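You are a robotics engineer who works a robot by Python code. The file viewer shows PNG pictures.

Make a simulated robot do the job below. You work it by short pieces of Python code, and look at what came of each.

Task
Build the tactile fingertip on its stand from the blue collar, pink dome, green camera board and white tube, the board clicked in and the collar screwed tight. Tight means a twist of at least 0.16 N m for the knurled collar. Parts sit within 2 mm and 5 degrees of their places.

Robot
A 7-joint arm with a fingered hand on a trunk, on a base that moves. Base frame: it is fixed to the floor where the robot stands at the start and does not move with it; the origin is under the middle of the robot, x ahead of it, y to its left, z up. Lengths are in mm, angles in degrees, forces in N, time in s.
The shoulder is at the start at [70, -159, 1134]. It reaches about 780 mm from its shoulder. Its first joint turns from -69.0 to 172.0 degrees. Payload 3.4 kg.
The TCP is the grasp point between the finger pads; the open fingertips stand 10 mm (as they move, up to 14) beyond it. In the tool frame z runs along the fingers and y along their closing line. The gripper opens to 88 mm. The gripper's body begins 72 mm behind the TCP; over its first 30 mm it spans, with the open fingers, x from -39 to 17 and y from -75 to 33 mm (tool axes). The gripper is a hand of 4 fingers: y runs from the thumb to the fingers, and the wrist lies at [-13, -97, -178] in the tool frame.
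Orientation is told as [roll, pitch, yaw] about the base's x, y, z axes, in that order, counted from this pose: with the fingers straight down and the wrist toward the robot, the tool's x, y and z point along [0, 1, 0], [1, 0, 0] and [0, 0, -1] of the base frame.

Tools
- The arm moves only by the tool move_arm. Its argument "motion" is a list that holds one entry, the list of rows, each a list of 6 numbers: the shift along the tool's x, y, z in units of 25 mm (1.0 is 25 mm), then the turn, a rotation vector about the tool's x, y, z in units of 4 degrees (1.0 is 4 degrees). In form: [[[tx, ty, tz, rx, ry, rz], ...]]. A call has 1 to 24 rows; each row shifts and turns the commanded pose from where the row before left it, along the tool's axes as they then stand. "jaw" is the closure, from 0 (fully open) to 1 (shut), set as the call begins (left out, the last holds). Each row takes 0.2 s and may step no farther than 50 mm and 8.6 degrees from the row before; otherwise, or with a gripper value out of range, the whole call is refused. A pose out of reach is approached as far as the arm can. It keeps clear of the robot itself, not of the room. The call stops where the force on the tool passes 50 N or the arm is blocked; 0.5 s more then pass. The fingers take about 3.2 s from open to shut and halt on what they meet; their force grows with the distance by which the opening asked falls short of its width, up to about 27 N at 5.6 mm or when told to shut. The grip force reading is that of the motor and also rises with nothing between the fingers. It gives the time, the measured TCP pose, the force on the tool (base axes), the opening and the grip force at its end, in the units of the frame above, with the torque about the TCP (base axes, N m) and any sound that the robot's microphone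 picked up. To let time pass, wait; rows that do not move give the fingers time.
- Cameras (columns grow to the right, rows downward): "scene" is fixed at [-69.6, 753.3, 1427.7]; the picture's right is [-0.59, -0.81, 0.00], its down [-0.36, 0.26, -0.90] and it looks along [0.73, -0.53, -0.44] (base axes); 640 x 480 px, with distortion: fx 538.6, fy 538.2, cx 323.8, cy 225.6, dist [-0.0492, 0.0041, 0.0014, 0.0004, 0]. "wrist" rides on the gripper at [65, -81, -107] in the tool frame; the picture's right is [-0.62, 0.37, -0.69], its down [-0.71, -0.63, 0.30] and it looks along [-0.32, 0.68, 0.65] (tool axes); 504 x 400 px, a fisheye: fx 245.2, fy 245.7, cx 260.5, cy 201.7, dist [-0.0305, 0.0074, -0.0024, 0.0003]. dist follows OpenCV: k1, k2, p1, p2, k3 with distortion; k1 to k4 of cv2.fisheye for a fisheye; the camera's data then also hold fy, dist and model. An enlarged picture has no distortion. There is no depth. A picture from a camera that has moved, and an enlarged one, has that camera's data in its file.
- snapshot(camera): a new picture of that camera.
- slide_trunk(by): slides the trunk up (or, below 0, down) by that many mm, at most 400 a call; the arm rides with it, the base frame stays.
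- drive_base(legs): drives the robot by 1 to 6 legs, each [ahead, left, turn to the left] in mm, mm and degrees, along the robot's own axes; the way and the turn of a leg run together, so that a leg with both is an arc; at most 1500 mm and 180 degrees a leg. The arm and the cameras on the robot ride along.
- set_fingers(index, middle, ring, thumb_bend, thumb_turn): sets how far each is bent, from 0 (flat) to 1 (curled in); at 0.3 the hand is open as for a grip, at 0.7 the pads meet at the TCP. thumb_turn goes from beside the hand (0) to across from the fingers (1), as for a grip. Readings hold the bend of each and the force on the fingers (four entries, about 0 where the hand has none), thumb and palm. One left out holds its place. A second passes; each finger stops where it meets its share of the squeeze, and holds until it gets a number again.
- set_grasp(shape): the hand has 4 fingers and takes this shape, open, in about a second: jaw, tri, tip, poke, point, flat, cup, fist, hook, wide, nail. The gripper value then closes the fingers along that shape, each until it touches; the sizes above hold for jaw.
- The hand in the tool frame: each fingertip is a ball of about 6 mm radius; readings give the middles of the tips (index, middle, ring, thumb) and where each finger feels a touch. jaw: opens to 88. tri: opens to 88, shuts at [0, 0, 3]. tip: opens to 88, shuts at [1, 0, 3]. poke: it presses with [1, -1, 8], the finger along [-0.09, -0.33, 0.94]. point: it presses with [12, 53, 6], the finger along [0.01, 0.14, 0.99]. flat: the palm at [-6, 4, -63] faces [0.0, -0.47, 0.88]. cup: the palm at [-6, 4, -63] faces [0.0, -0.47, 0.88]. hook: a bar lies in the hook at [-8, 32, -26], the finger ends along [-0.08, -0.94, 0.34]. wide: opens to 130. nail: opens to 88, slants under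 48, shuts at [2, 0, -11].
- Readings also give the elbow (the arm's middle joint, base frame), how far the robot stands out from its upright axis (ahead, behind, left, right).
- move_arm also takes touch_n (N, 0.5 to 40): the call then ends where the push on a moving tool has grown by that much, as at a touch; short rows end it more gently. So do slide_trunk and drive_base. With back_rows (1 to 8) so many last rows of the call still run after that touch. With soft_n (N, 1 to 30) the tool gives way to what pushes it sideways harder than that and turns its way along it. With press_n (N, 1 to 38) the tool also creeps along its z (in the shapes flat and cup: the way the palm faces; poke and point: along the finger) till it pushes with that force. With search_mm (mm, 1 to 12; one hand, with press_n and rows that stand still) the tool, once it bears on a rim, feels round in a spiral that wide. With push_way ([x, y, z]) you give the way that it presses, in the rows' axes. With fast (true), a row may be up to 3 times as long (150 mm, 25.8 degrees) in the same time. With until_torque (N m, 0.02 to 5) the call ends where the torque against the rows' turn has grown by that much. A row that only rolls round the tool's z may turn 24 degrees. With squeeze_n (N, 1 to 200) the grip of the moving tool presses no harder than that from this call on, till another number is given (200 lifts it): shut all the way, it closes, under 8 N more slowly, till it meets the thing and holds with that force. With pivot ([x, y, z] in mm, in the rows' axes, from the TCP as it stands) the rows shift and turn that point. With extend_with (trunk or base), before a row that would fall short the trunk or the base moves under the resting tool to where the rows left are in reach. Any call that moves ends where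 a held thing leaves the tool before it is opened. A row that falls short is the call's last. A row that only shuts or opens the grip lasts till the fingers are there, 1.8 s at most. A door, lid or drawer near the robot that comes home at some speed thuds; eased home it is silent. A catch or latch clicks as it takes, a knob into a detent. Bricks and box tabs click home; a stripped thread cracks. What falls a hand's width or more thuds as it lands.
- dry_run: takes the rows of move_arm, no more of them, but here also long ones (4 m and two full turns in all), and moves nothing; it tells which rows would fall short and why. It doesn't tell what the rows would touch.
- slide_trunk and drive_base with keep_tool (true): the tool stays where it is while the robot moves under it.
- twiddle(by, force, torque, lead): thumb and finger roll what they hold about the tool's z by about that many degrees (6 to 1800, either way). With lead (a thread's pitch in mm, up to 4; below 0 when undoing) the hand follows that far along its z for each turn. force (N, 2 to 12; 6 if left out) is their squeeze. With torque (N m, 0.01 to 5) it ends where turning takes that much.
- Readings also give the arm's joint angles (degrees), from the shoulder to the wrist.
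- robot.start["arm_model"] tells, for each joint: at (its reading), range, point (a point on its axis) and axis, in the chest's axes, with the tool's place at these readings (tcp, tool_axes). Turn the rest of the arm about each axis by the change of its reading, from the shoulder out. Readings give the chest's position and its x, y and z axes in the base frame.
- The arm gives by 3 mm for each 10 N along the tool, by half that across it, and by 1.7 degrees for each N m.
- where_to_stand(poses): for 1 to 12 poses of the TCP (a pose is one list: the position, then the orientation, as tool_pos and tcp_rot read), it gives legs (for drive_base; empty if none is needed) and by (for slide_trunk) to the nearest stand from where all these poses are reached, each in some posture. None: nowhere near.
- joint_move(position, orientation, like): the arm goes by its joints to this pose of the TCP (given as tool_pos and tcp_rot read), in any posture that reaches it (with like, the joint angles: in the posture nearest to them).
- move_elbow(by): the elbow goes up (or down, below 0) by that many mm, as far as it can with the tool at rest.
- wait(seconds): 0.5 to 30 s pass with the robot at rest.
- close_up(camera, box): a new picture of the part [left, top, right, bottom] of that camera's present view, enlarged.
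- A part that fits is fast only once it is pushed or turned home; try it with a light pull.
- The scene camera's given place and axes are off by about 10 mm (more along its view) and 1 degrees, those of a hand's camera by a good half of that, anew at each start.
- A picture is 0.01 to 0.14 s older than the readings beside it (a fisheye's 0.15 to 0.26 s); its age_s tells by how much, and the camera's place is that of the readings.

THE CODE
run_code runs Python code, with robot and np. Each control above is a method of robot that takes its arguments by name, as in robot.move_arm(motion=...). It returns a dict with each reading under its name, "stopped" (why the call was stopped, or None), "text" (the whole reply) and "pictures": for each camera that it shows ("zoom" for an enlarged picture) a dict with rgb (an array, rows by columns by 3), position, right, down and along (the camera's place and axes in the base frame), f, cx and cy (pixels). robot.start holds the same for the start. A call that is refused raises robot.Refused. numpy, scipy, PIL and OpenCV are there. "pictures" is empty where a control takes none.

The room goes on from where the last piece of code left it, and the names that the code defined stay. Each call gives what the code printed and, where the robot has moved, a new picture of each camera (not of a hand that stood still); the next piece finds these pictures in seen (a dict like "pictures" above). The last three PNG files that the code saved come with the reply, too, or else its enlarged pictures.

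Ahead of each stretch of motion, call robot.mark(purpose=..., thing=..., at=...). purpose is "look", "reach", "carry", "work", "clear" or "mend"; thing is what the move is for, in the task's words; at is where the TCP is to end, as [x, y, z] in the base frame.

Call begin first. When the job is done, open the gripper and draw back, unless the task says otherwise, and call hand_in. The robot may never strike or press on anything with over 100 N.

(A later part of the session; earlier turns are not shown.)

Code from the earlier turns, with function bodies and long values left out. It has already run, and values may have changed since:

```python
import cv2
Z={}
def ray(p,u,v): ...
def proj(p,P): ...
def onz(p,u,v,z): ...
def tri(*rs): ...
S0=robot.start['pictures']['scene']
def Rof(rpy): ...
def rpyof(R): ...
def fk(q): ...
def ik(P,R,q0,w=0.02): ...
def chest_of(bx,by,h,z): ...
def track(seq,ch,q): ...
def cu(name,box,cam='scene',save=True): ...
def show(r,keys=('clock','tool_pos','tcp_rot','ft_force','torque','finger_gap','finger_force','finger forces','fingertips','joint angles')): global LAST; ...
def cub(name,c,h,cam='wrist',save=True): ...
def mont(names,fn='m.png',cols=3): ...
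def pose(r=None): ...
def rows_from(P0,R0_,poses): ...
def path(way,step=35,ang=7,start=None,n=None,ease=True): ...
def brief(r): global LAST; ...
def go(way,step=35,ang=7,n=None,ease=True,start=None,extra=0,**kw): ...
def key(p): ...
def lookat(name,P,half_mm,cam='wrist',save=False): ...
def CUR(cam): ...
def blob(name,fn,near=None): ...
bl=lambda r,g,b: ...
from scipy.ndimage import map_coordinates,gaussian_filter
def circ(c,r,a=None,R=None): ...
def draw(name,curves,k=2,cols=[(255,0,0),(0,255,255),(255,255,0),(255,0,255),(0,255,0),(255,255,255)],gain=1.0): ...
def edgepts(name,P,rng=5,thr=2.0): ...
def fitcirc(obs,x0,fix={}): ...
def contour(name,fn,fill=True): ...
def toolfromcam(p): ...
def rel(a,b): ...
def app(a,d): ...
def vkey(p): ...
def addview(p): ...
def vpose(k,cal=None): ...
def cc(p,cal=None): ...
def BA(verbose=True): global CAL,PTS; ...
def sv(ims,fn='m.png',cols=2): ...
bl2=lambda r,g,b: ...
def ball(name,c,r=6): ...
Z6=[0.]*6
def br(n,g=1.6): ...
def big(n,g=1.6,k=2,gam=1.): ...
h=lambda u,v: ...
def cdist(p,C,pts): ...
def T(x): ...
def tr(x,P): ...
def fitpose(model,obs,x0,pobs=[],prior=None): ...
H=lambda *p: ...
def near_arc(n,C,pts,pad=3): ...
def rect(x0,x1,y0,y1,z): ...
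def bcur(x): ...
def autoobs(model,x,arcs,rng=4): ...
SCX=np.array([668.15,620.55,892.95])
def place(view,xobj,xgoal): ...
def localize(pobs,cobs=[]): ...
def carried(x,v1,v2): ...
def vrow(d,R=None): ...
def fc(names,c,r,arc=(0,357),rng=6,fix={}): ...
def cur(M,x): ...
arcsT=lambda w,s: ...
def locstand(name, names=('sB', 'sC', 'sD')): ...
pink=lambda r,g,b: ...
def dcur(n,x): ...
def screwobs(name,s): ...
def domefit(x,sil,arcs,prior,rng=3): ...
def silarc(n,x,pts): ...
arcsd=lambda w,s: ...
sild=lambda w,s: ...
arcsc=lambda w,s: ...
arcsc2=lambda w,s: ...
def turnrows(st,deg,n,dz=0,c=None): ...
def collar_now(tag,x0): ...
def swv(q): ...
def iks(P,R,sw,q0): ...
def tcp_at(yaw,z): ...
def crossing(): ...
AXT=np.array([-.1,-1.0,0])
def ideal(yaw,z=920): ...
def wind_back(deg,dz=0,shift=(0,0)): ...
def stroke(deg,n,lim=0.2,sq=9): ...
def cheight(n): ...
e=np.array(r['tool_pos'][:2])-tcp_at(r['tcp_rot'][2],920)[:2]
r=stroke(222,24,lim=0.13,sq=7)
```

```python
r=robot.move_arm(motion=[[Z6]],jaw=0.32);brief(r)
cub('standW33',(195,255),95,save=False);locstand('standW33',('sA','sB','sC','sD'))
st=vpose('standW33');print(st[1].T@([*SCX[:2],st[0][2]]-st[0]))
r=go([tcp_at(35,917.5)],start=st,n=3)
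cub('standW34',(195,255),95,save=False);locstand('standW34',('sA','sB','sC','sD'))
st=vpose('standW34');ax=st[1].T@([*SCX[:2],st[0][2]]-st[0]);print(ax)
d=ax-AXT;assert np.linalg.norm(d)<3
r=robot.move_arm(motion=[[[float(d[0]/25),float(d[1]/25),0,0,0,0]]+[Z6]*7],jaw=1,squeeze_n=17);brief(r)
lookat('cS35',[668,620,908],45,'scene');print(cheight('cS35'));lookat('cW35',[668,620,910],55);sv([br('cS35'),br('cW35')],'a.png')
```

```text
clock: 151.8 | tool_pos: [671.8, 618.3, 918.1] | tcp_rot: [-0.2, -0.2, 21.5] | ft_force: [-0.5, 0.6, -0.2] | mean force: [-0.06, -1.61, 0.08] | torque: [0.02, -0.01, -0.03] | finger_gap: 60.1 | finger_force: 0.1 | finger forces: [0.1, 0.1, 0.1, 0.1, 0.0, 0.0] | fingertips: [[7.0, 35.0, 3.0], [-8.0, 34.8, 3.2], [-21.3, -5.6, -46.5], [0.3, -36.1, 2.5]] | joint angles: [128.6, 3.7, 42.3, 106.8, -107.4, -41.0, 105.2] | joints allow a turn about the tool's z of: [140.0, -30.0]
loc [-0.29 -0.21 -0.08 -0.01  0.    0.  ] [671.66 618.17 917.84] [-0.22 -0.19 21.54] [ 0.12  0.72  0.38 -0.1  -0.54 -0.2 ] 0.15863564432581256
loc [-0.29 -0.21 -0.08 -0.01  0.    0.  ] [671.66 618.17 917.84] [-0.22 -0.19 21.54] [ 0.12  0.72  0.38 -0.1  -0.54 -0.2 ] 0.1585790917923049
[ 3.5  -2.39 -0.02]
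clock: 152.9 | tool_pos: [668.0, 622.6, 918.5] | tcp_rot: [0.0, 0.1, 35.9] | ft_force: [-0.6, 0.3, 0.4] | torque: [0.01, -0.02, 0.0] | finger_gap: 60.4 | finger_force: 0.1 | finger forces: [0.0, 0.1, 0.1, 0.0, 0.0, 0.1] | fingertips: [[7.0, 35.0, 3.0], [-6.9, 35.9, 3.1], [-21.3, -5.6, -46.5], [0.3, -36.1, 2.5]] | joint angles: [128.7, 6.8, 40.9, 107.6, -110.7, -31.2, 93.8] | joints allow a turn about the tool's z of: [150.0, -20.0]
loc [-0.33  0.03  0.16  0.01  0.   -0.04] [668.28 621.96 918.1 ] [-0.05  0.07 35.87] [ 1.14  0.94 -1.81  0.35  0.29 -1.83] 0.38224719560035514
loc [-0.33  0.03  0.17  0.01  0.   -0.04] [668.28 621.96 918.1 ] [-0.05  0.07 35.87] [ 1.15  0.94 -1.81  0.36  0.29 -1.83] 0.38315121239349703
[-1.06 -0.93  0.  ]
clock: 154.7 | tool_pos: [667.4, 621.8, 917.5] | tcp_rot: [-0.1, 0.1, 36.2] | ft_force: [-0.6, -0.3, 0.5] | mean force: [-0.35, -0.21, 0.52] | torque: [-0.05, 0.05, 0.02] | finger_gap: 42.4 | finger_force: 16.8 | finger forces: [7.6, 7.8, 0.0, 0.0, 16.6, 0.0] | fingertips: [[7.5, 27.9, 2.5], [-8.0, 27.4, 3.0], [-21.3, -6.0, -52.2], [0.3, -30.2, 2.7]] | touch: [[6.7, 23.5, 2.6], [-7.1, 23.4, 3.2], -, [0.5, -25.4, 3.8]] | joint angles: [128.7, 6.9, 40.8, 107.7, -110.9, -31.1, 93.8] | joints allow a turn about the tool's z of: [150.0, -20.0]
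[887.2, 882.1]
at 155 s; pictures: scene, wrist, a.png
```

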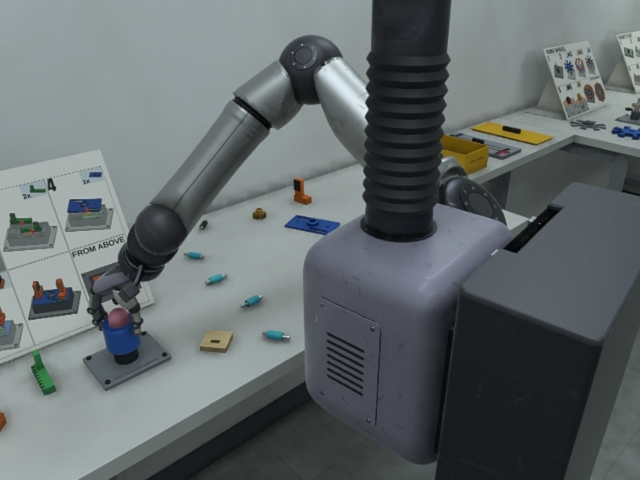

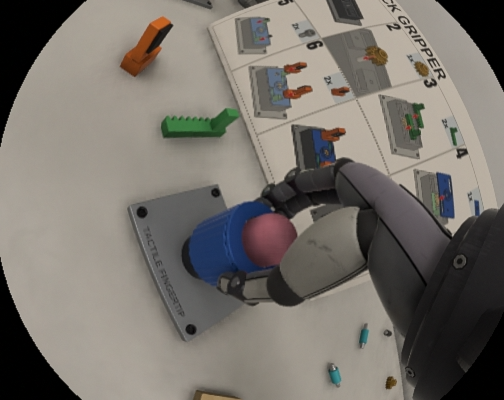

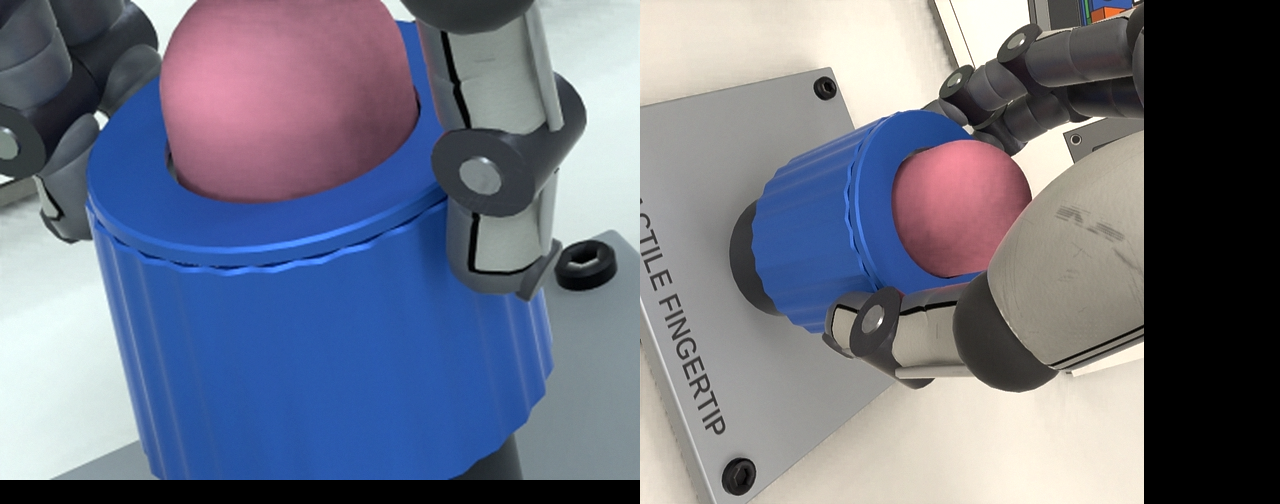

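```python
rows,_=turnrows(ideal(36),24,24)
r=robot.move_arm(motion=[rows],until_torque=0.24);brief(r)
lookat('cS36',[668,620,908],45,'scene');print(cheight('cS36'));lookat('cW36',[668,620,910],55);sv([br('cS36'),br('cW36')],'a.png')
def knurl(n,z=882.1):
    p=cc(n);a=np.arange(100,190,.25);im=Z[n]['rgb'].astype(float).mean(2);out=[]
    for zz in np.arange(z+42.5,z+36,-.1):
        uv=proj(p,circ([*SCX[:2],zz],25.4,a));out.append(map_coordinates(im,[uv[:,1],uv[:,0]],order=1))
    out=np.array(out);return out-gaussian_filter(out,(0,30))
def kshift(n1,n2):
    A,B=knurl(n1),knurl(n2);s=np.arange(-60,61);cs=[np.sum(A[:,60:-60]*np.roll(B,k,1)[:,60:-60]) for k in s];cs=np.array(cs)/np.sum(A[:,60:-60]**2)
    return [(s[i]*.25,round(cs[i],2)) for i in range(1,len(s)-1) if cs[i]>cs[i-1] and cs[i]>cs[i+1]]
print(kshift('cS32','cS35'),kshift('cS35','cS36'))
```

```text
clock: 158.3 | tool_pos: [667.4, 622.0, 917.6] | tcp_rot: [0.0, 0.2, 28.4] | ft_force: [0.2, -0.6, 0.4] | torque: [0.01, -0.05, 0.26] | finger_gap: 41.4 | finger_force: 17.0 | finger forces: [9.0, 7.5, 0.0, 0.0, 17.5, 0.1] | fingertips: [[5.6, 27.1, 2.5], [-6.5, 27.7, 2.8], [-22.2, -3.6, -55.6], [-0.2, -30.0, 2.1]] | touch: [[5.6, 23.7, 3.8], [-6.1, 24.1, 2.6], -, [-0.1, -25.4, 2.0]] | joint angles: [128.8, 5.0, 41.7, 107.4, -108.9, -36.3, 100.1] | joints allow a turn about the tool's z of: [140.0, -30.0] | stopped in row 10: the torque grew by the amount asked; the commanded pose is now the measured one
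[887.2, 882.1]
[(np.float64(-12.75), np.float64(0.94)), (np.float64(0.0), np.float64(0.98)), (np.float64(12.75), np.float64(0.83))] [(np.float64(-7.0), np.float64(0.91)), (np.float64(5.5), np.float64(0.87))]
at 158 s; pictures: scene, wrist, a.png
```

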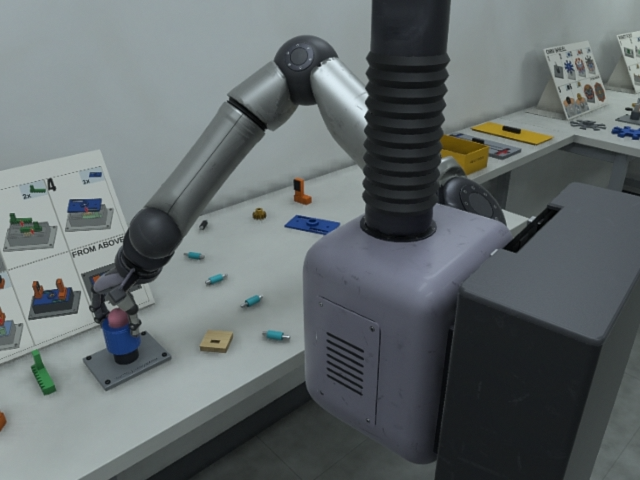

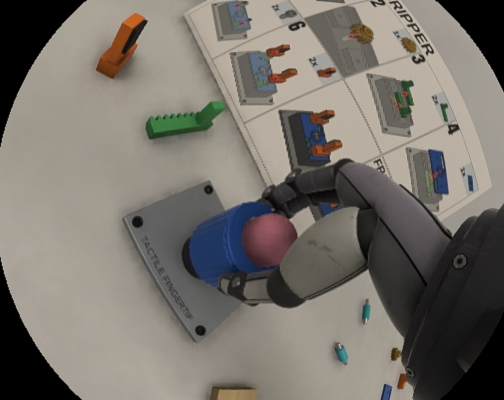

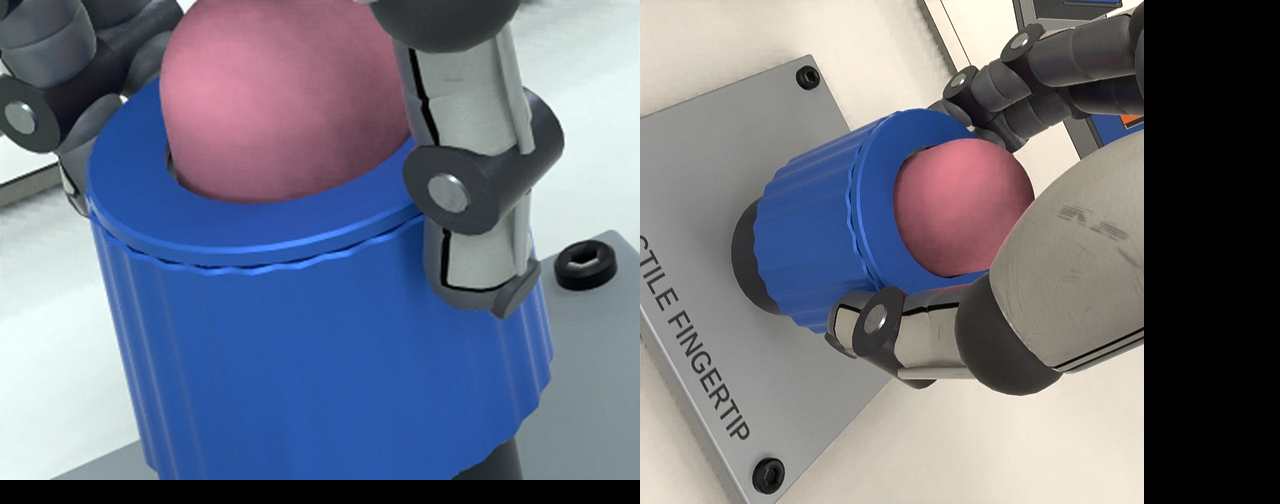

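```python
robot.mark(purpose='clear',thing='blue collar',at=[640,500,1040])
r=robot.move_arm(motion=[[Z6]],jaw=0.27);brief(r)
lookat('cS37',[668,620,908],45,'scene');print(cheight('cS37'),kshift('cS36','cS37'))
```

```text
clock: 159.5 | tool_pos: [667.6, 621.3, 918.5] | tcp_rot: [0.1, 0.2, 28.1] | ft_force: [0.1, 0.4, -0.4] | mean force: [-0.01, -0.39, -0.43] | torque: [-0.01, 0.01, -0.02] | finger_gap: 65.7 | finger_force: 0.1 | finger forces: [0.1, 0.0, 0.0, 0.0, 0.0, 0.1] | fingertips: [[7.2, 38.7, 4.4], [-7.4, 38.1, 3.8], [-21.3, -5.5, -48.0], [-0.2, -39.3, 3.1]] | joint angles: [128.8, 4.9, 41.8, 107.3, -108.6, -36.5, 100.3] | joints allow a turn about the tool's z of: [140.0, -30.0]
[887.22, 882.1] [(np.float64(-12.75), np.float64(0.87)), (np.float64(0.0), np.float64(0.98)), (np.float64(12.75), np.float64(0.78))]
at 160 s; pictures: scene, wrist, 318_zoom.png
```

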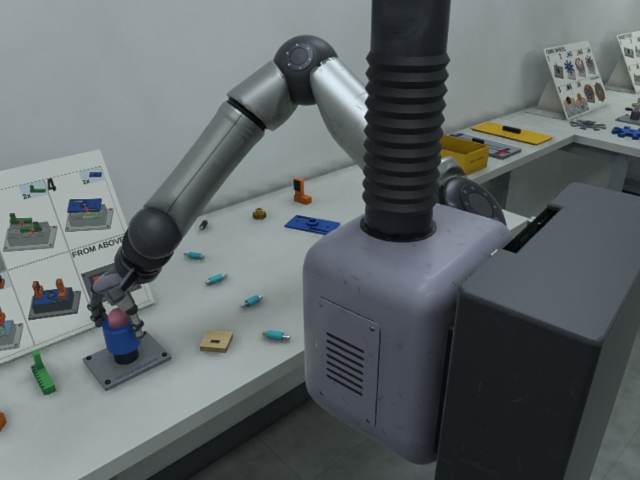

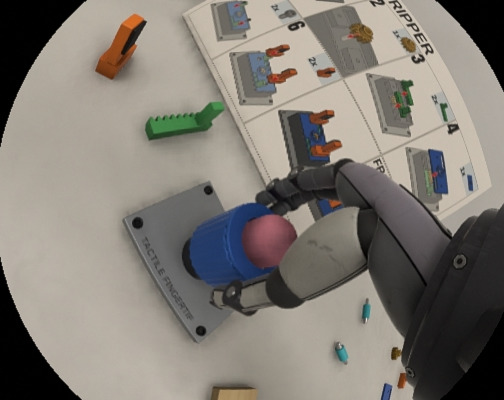

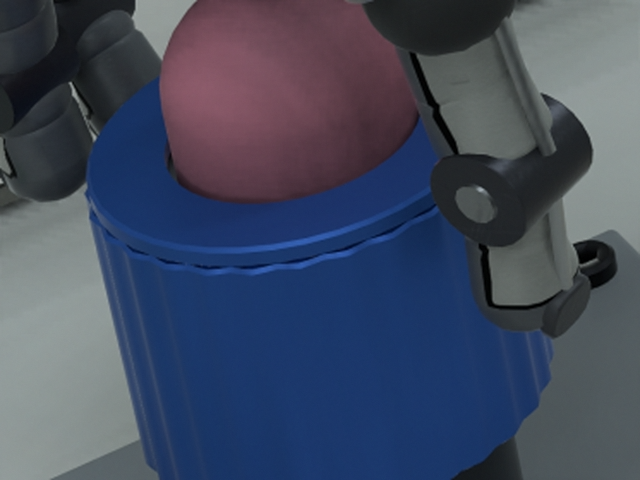

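```python
P,R=pose()
way=[[P[0],P[1],1000,28],[645,510,1045,28]]
rows=path(way,step=28);t=robot.dry_run(motion=[rows])['text'];print(t);assert t.startswith('every')
r=robot.move_arm(motion=[rows],jaw=0);brief(r)
lookat('fS',[668,620,905],65,'scene');lookat('fW',[668,620,905],60);print(cheight('fS'))
sv([br('fS',1.3),br('fW',1.3)],'a.png')
now=robot.snapshot(camera='scene')['pictures']['scene']['rgb']
sv([cv2.resize(i[140:480,0:345],None,fx=1.8,fy=1.8) for i in (S0['rgb'],now)],'b.png')
```

```text
every row is in reach
fingertips at the last pose, as now bent (base frame): [[675.0, 535.0, 1040.0], [682.0, 522.0, 1040.0], [650.0, 489.0, 1092.0], [611.0, 492.0, 1041.0]]
clock: 161.7 | tool_pos: [645.4, 509.4, 1045.2] | tcp_rot: [0.1, 0.2, 28.1] | ft_force: [0.2, -0.1, 0.2] | torque: [0.02, 0.0, 0.0] | finger_gap: 82.6 | finger_force: 0.1 | finger forces: [0.0, 0.0, 0.1, 0.0, 0.1, 0.1] | fingertips: [[6.9, 47.8, 2.8], [-7.0, 49.1, 4.0], [-20.6, -6.3, -46.8], [-0.1, -49.9, 1.2]] | joint angles: [154.0, 31.5, 40.8, 126.6, -87.7, -42.1, 73.2] | joints allow a turn about the tool's z of: [160.0, -210.0]
[882.22, 882.15]
at 162 s; pictures: scene, wrist, a.png, b.png
```

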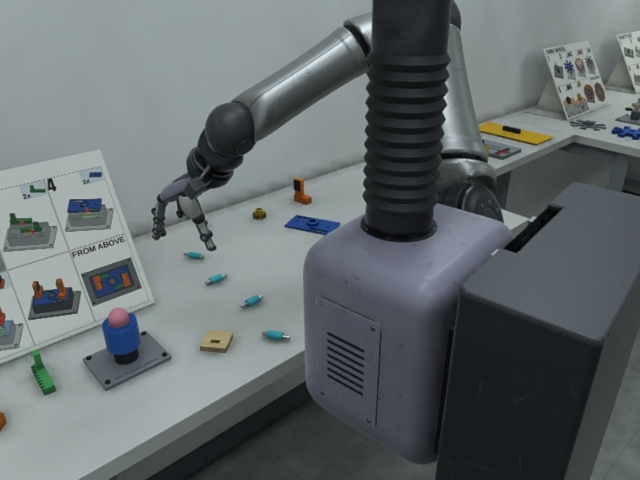

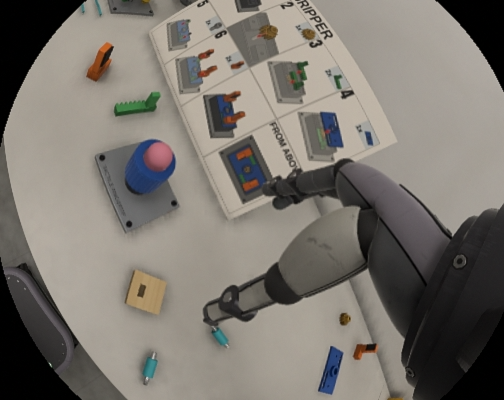

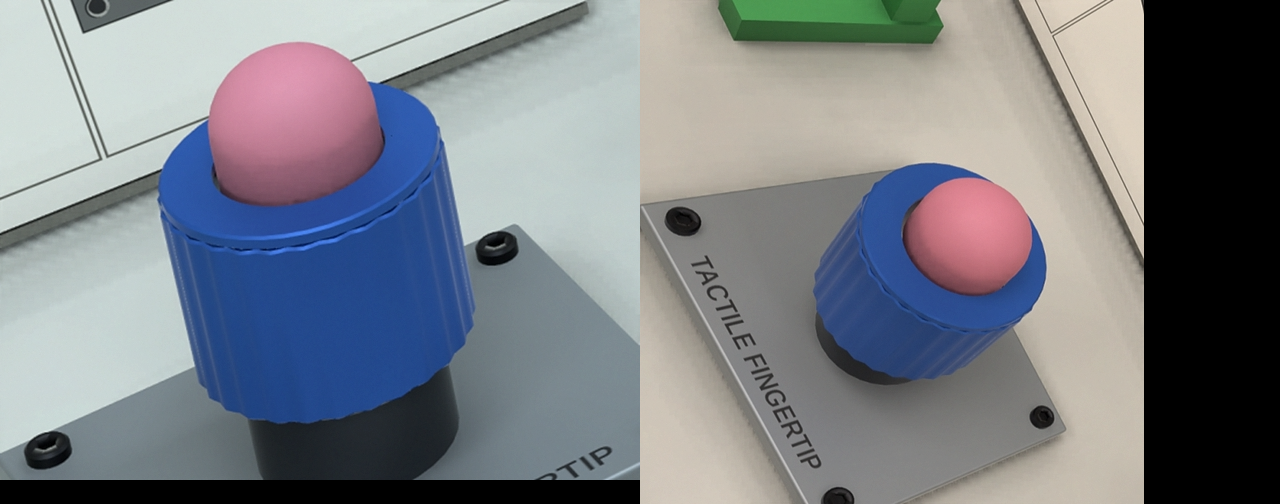

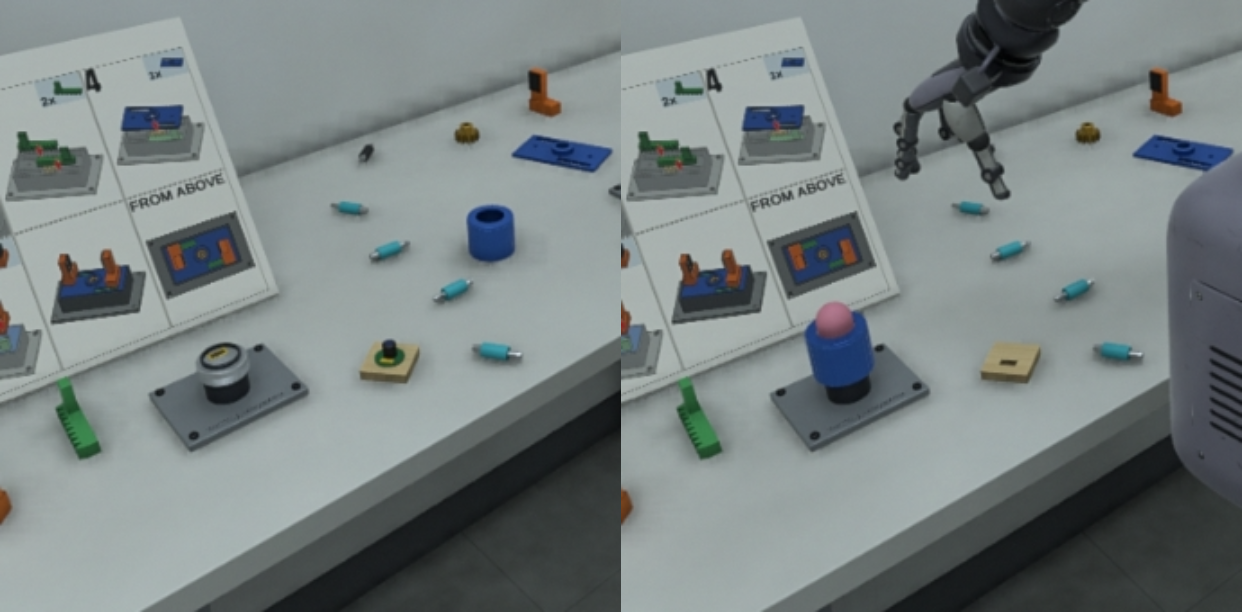

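Request:
hand_in()

```text
Handed in.
```

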